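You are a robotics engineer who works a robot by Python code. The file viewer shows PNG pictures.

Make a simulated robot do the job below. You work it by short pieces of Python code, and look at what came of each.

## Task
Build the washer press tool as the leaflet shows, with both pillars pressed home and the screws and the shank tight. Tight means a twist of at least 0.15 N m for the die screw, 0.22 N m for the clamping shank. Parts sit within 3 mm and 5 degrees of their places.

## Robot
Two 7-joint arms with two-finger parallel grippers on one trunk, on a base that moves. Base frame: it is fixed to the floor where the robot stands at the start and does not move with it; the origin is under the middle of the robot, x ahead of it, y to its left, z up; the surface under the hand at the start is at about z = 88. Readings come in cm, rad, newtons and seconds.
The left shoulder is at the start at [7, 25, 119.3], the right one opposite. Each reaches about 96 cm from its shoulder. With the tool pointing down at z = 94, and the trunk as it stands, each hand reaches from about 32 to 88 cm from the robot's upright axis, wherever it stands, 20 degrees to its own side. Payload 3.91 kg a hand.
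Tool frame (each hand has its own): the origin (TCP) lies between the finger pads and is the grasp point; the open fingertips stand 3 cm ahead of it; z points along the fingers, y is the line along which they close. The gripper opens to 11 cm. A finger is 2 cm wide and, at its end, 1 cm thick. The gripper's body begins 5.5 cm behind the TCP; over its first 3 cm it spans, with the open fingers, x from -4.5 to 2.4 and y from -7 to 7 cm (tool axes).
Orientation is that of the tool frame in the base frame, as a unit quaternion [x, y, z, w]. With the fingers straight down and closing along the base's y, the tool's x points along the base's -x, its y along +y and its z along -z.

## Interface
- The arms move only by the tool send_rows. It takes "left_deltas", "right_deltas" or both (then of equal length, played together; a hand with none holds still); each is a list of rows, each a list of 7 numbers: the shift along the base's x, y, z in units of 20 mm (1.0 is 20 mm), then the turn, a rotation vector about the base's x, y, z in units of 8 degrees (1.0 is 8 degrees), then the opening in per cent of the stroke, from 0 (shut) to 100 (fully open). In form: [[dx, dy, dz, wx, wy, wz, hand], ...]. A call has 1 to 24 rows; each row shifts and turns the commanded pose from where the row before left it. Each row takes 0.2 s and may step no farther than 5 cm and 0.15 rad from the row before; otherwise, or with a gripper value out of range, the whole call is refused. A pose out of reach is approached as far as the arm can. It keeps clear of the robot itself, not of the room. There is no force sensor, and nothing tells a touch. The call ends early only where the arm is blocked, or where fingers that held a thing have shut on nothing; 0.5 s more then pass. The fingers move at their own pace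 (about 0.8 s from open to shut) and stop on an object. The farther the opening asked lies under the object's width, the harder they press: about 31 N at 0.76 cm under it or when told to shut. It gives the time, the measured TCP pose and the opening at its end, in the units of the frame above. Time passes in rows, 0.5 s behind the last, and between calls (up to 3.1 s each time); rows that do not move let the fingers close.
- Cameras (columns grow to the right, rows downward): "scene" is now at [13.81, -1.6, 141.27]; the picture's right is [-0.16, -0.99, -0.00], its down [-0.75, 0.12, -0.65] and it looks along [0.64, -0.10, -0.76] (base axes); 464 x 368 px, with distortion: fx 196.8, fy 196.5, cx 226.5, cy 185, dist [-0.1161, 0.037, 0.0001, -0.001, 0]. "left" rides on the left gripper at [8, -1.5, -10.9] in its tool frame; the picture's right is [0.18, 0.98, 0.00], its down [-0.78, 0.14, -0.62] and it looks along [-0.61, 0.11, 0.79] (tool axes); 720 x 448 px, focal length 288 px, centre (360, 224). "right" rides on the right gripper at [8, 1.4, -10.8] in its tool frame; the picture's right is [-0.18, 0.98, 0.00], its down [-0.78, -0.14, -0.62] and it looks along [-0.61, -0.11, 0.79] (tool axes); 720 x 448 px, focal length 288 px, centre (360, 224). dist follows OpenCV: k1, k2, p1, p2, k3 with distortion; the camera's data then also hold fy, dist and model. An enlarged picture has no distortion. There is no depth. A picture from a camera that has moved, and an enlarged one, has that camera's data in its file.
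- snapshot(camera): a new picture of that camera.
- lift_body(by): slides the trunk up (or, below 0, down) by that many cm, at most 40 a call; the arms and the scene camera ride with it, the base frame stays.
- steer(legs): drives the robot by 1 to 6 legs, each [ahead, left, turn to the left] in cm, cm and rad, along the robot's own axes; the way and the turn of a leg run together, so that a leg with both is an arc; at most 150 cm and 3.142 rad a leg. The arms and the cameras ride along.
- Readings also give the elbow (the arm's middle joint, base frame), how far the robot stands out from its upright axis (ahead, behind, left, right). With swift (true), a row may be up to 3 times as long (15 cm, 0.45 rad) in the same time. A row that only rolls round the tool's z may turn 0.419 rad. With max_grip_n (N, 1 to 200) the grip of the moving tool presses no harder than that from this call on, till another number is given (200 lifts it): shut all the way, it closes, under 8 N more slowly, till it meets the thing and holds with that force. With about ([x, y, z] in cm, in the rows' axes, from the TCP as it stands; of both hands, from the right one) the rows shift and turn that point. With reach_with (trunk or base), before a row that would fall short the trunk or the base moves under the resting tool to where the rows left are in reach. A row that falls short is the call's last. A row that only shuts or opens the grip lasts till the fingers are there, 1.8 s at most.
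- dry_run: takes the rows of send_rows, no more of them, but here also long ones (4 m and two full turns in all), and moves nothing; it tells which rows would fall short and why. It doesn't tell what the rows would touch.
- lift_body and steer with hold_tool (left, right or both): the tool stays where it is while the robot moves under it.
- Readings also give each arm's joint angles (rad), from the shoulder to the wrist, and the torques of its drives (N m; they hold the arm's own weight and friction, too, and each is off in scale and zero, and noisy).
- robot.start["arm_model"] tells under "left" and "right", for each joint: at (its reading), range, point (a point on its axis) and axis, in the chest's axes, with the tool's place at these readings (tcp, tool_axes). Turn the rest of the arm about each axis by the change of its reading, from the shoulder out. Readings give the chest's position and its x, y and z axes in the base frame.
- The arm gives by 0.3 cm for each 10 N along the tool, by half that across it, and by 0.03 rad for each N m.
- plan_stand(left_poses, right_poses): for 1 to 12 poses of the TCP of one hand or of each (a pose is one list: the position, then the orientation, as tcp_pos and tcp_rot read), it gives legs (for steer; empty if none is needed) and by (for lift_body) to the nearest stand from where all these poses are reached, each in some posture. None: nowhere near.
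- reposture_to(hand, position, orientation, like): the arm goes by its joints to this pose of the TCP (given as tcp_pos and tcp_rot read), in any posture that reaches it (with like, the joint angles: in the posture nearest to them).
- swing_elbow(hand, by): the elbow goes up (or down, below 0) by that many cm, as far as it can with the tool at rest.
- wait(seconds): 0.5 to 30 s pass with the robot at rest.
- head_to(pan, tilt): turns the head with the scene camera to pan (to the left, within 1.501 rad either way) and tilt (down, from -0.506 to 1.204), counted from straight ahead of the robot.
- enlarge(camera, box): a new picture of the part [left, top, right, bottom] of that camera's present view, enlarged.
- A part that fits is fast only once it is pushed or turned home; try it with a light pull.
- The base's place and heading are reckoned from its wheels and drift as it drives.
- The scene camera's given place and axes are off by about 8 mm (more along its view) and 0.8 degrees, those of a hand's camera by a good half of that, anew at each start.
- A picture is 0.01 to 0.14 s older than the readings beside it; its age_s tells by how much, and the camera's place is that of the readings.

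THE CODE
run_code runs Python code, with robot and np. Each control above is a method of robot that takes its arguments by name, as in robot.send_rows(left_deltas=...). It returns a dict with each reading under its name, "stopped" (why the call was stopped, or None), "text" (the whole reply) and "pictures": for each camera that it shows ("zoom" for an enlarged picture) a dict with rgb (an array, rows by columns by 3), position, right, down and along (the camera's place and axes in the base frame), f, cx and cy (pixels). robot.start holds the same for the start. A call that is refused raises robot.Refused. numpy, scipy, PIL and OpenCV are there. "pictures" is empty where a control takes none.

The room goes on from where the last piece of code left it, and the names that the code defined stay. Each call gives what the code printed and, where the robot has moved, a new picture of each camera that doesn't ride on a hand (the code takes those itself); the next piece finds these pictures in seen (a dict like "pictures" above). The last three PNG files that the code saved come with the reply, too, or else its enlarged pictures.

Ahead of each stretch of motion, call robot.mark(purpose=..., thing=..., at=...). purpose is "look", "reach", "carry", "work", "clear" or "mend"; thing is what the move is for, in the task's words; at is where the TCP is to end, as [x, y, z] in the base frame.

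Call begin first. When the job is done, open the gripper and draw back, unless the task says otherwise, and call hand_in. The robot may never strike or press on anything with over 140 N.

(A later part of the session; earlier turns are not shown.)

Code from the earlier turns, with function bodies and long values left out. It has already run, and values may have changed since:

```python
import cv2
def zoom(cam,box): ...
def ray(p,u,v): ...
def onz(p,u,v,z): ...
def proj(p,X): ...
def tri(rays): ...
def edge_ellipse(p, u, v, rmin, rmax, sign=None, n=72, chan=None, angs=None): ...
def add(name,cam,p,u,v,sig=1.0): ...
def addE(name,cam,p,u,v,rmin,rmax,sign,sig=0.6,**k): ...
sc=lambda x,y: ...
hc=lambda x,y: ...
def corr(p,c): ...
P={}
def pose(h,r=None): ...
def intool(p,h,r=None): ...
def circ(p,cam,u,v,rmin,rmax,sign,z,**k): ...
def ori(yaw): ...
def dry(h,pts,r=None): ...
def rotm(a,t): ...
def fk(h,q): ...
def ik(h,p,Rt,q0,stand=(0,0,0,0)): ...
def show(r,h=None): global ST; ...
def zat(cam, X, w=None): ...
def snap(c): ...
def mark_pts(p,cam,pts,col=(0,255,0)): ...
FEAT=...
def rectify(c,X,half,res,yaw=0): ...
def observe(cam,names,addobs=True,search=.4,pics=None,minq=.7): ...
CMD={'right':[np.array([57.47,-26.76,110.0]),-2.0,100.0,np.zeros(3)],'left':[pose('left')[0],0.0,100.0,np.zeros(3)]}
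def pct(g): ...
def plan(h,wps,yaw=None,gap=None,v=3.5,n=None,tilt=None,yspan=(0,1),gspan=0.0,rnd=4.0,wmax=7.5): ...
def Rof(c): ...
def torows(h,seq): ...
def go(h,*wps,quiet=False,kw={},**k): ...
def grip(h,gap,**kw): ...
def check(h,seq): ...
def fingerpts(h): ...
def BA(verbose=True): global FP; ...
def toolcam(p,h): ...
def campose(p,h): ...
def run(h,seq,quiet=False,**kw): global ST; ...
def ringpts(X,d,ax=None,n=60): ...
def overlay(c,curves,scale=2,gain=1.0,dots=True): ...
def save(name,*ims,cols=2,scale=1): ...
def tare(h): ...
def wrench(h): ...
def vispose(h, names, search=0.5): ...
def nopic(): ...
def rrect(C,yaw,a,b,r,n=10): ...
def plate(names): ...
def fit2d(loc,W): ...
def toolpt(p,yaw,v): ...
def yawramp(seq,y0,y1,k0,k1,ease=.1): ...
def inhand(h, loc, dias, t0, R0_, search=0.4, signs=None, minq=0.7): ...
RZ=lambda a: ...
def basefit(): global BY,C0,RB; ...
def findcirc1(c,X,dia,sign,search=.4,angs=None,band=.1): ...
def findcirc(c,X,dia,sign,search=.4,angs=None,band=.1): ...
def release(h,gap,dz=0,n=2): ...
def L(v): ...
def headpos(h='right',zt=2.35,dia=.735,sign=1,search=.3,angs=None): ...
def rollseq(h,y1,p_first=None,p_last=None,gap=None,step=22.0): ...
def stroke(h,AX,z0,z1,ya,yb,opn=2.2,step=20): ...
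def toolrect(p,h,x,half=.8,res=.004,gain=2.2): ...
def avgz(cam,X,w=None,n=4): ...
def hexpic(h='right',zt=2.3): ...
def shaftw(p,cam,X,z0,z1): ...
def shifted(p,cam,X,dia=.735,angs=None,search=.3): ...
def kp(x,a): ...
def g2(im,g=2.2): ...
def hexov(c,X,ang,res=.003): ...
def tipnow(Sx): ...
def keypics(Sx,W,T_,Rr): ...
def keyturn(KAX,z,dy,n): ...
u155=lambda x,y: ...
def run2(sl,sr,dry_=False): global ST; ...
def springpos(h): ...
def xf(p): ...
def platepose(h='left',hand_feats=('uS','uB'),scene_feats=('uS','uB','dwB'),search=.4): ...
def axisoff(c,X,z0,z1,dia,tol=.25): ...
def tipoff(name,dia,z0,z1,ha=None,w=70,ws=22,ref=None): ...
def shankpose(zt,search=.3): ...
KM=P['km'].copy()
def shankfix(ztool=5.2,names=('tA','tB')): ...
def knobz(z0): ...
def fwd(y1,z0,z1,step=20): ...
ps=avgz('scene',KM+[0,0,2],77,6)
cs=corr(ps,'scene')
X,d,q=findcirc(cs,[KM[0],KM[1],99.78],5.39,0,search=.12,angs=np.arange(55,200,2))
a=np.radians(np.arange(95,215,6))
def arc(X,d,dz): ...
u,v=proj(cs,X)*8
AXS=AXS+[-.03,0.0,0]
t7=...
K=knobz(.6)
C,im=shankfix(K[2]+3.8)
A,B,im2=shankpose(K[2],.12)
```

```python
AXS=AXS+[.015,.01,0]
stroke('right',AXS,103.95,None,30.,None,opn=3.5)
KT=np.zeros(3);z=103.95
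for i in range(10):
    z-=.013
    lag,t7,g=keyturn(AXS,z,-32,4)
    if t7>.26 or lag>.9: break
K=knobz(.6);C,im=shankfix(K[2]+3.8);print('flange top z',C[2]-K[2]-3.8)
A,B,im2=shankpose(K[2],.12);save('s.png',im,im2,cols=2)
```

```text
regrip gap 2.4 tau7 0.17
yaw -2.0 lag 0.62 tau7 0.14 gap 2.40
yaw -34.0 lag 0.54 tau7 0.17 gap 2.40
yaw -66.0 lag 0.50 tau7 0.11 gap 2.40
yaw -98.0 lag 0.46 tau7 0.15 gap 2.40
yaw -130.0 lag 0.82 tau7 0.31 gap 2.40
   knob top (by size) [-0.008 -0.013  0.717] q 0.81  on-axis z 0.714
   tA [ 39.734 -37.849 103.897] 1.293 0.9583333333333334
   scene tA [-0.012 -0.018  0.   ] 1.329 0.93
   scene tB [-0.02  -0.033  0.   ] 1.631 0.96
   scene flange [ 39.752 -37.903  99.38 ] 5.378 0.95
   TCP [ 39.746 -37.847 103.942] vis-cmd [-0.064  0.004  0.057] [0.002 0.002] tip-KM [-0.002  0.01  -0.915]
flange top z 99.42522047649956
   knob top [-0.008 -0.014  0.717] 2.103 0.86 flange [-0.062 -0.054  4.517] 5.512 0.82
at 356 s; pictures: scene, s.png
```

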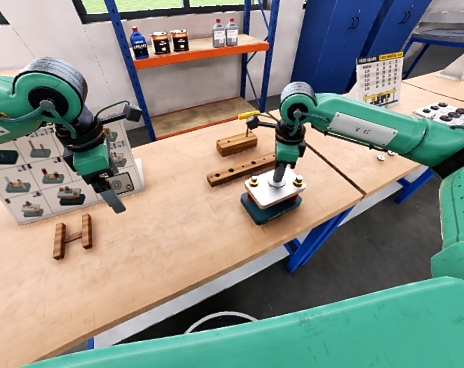

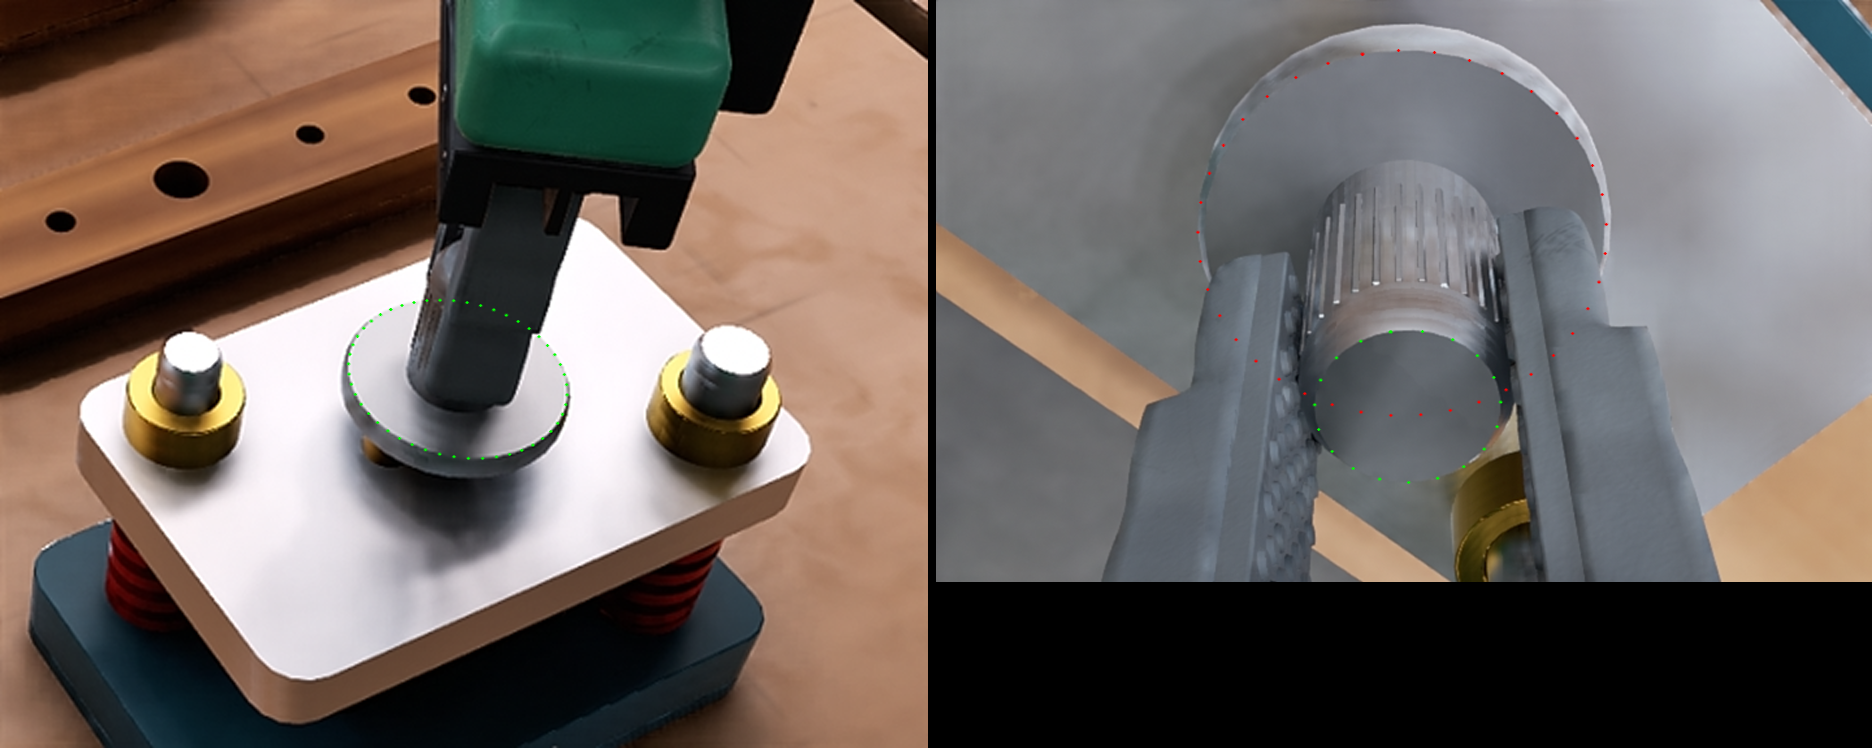

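```python
def knurl():
    t,Rr=campose(snap('right'),'right');p=avgz('right',t+Rr.apply([1.0,0,2.6]),120,3);return p['rgb']
def basechk():
    ps=avgz('scene',KM+[0,0,2],77,3);cs=corr(ps,'scene');Q=[findcirc(cs,P[n],*FEAT[n],search=.5)[0] for n in ('tA','tB')]
    a=lambda v:np.degrees(np.arctan2(v[1],v[0]));da=a(Q[0]-Q[1])-a(P['tA']-P['tB'])
    print('   base turn %.2f shift'%da,((Q[0]+Q[1]-P['tA']-P['tB'])/2).round(3));return da
ims=[knurl()];basechk()
for i in range(3):
    lag,t7,g=keyturn(AXS,z,-8,2);ims.append(knurl());da=basechk()
    if t7>.5 or abs(da)>1: break
save('s.png',*ims,cols=2)
```

```text
base turn -0.00 shift [-0.016 -0.026 -0.   ]
yaw -138.0 lag 1.54 tau7 0.49 gap 2.41
   base turn 0.00 shift [-0.014 -0.019 -0.   ]
yaw -146.0 lag 1.06 tau7 0.46 gap 2.42
   base turn -0.01 shift [-0.015 -0.02  -0.   ]
yaw -154.0 lag 0.93 tau7 0.34 gap 2.42
   base turn -0.01 shift [-0.029 -0.019 -0.   ]
at 358 s; pictures: scene, s.png
```

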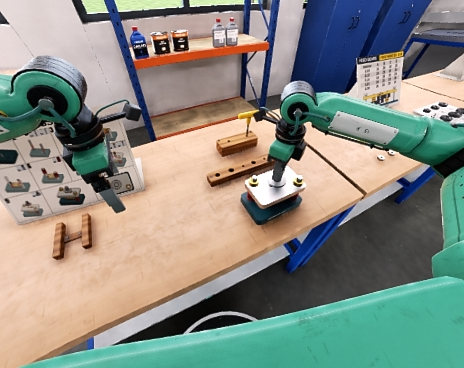

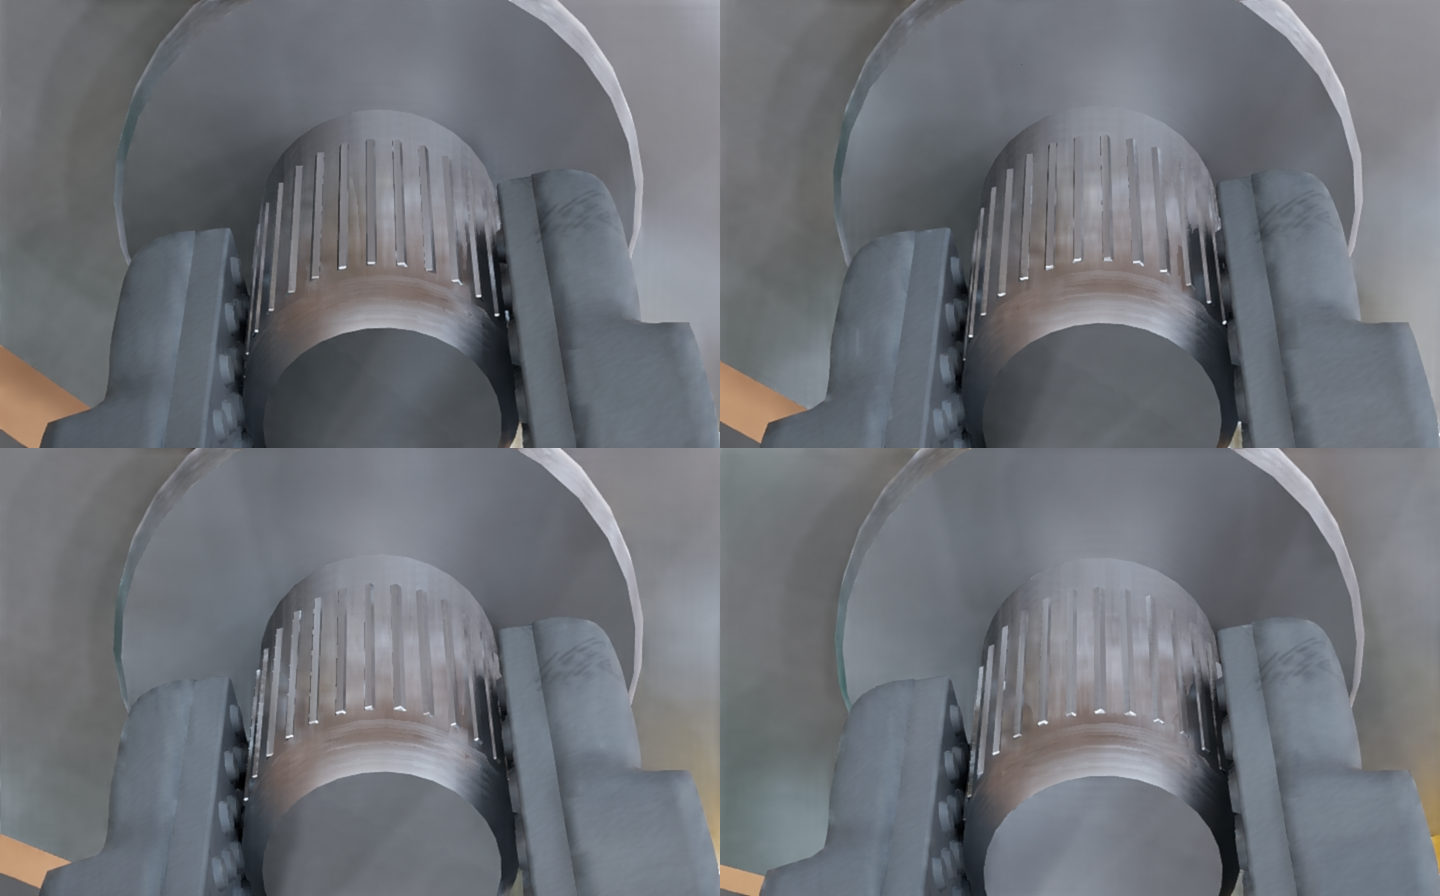

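```python
end=np.array([34.5,-42.,118.])
robot.mark(purpose='clear',thing='clamping shank',at=L(end))
c=CMD['right']
seq=[[c[0].copy(),c[1],pct(5.5),c[3]]]
s2=plan('right',[[c[0][0],c[0][1],112.],end],gap=11,n=9,rnd=3.5)
print(check('right',seq+s2))
run('right',seq+s2)
basechk()
ps=avgz('scene',KM+[0,0,-1],110,4)
save('s.png',cv2.resize(snap('right')['rgb'],None,fx=1.3,fy=1.3),cv2.resize(ps['rgb'],None,fx=2,fy=2),cols=2)
```

```text
every row is in reach
right t 360.6 pos [ 34.39 -42.26 118.03] yaw -153.76 ztilt [-0.08  0.33] gap 10.97 stop None
   q [1.82, 1.038, -1.377, 2.07, -1.251, 1.857, 0.288] tau [16.99, -5.24, 6.93, -3.04, -0.03, -0.04, 0.13]
   cmd [ 34.5 -42.  118. ] -154.0 err [-0.11 -0.26  0.03] camerr [-0.124 -0.253 -0.088]
   base turn -0.02 shift [-0.02  -0.019 -0.   ]
at 361 s; pictures: scene, s.png
```

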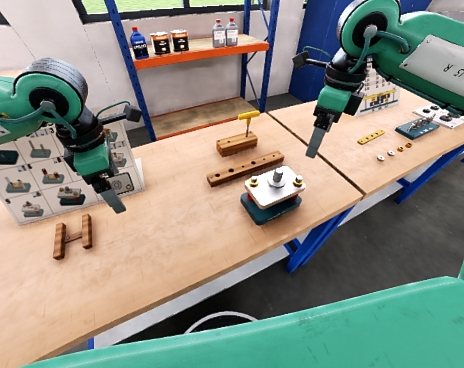

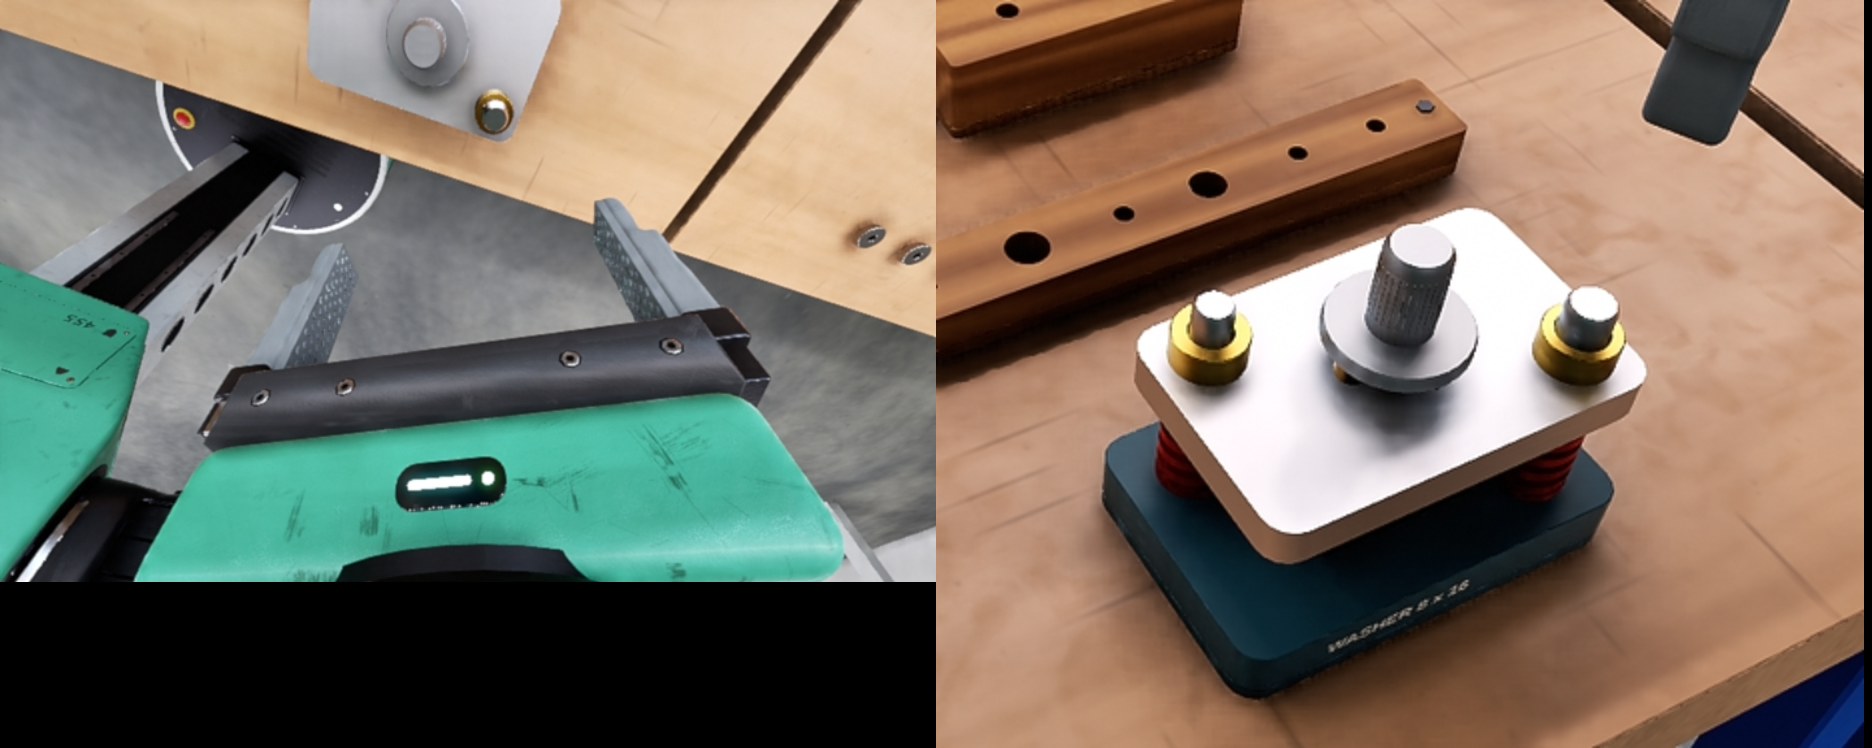

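```python
ps=avgz('scene',KM+[0,0,2],77,5);cs=corr(ps,'scene')
for nm,X0,d,an in [('knob',[KM[0],KM[1],103.24],2.1,None),('flange',[KM[0],KM[1],99.44],5.39,np.arange(55,200,2)),('tA',P['tA'],1.31,None),('tB',P['tB'],1.61,None)]:
    X,dd,q=findcirc(cs,X0,d,0,search=.12,angs=an);print(nm,(X-X0).round(3),round(dd,3),round(q,2))
pl=snap('left');z1=zoom('scene',[0,115,155,238]);z2=zoom('scene',[195,100,305,187])
save('s.png',cv2.resize(pl['rgb'],None,fx=1.3,fy=1.3),cv2.resize(z1['rgb'],None,fx=2,fy=2),cv2.resize(z2['rgb'],None,fx=2,fy=2),cv2.resize(robot.start['pictures']['scene']['rgb'],None,fx=2,fy=2),cols=2)
```

```text
knob [-0.002 -0.01   0.   ] 2.106 0.94
flange [-0.014 -0.002  0.   ] 5.385 0.96
tA [-0.014 -0.013  0.   ] 1.321 0.9
tB [-0.026 -0.027  0.   ] 1.631 0.96
at 361 s; pictures: s.png
```

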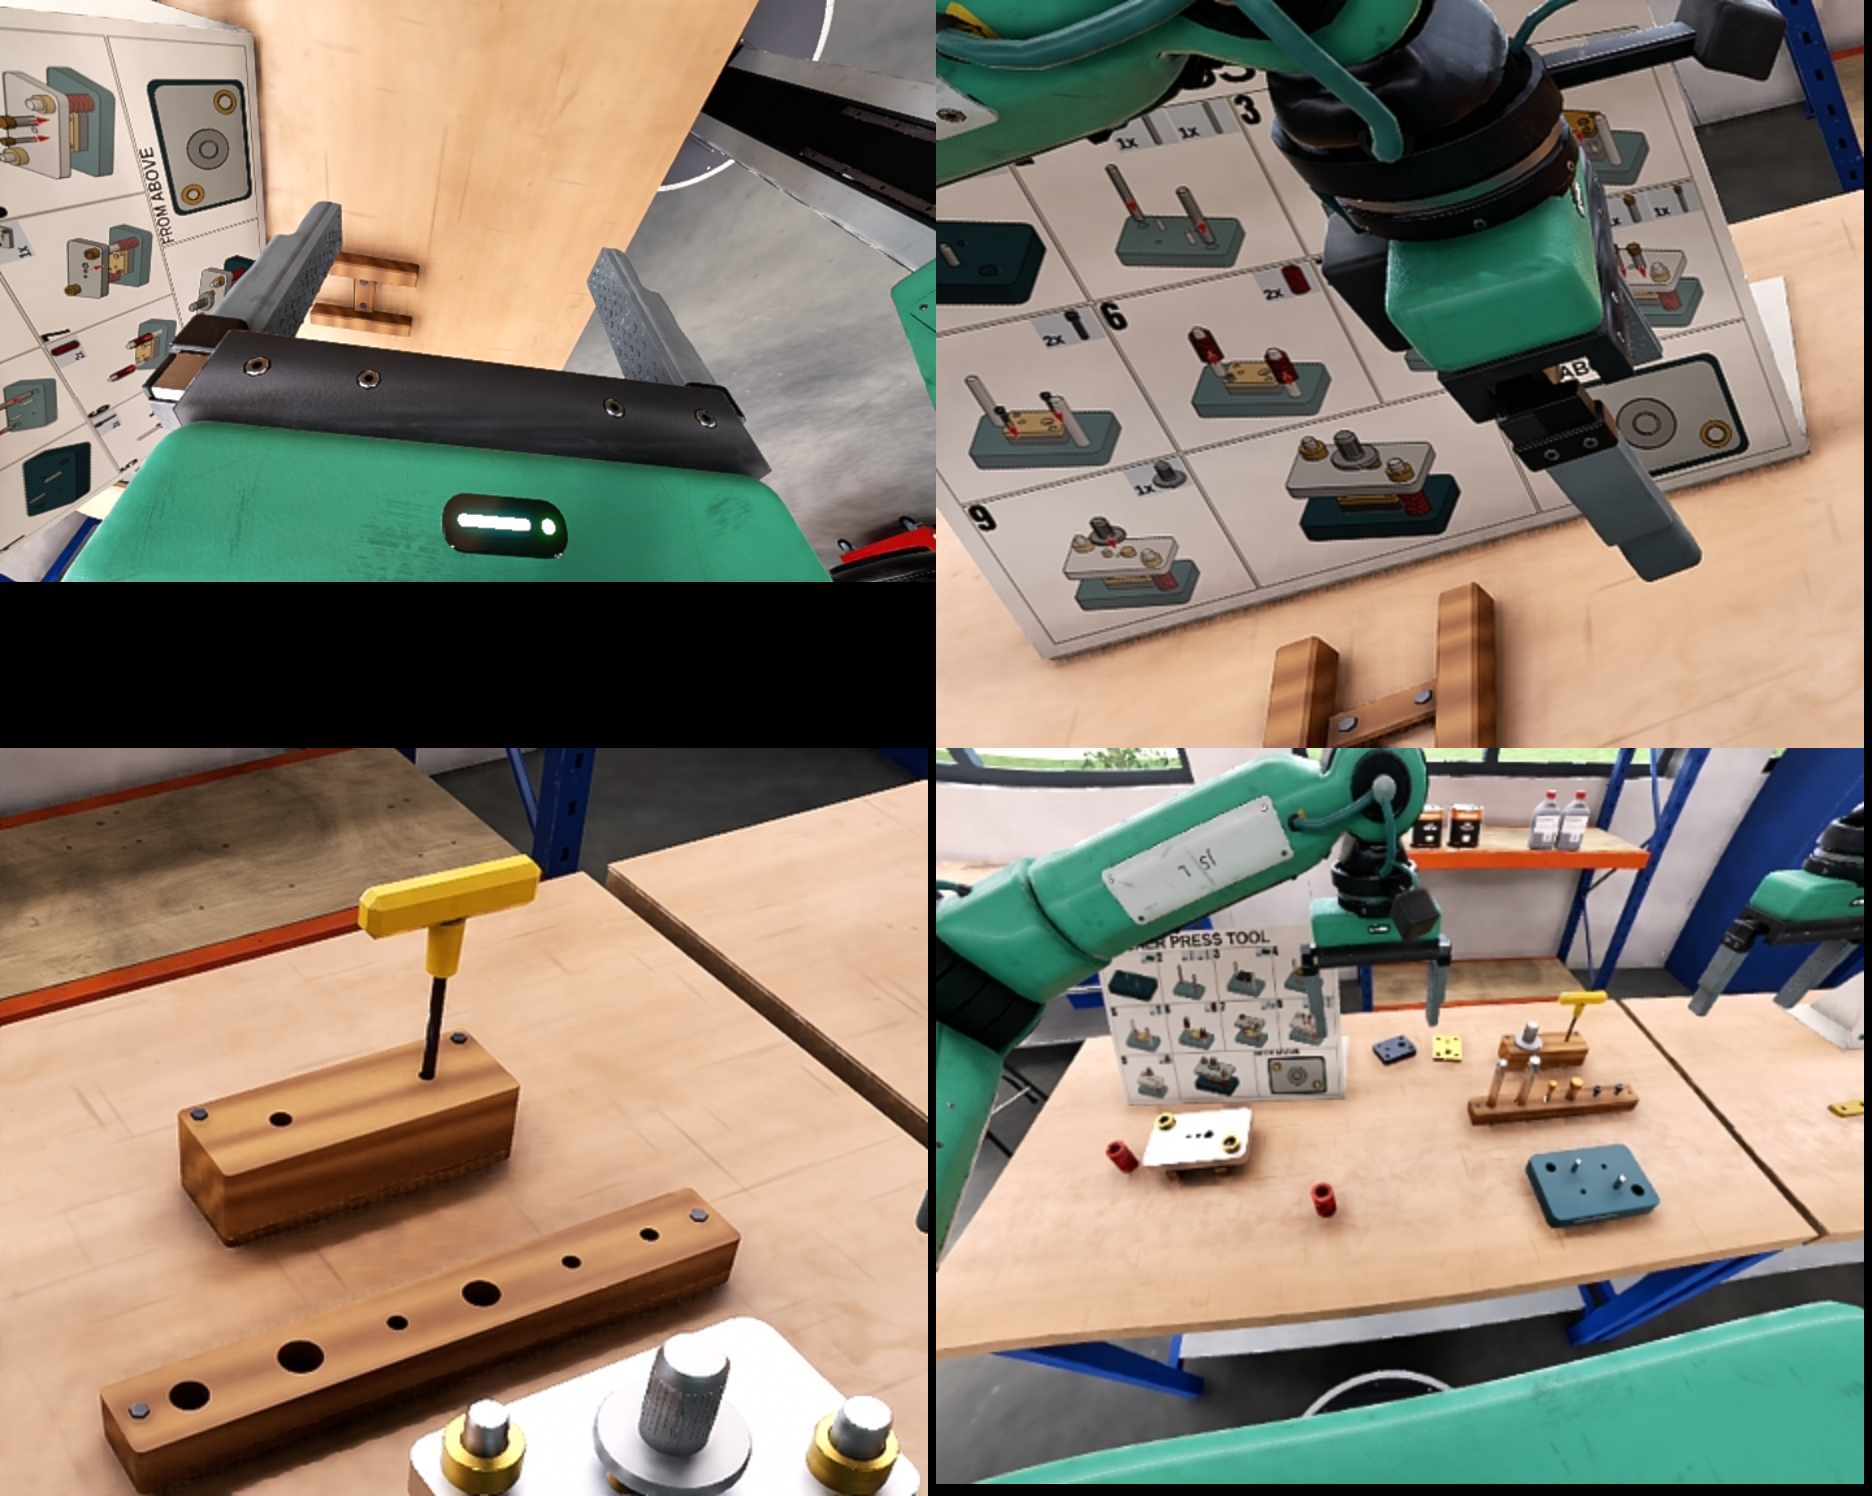

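Request:
hand_in()

```text
Handed in.
```

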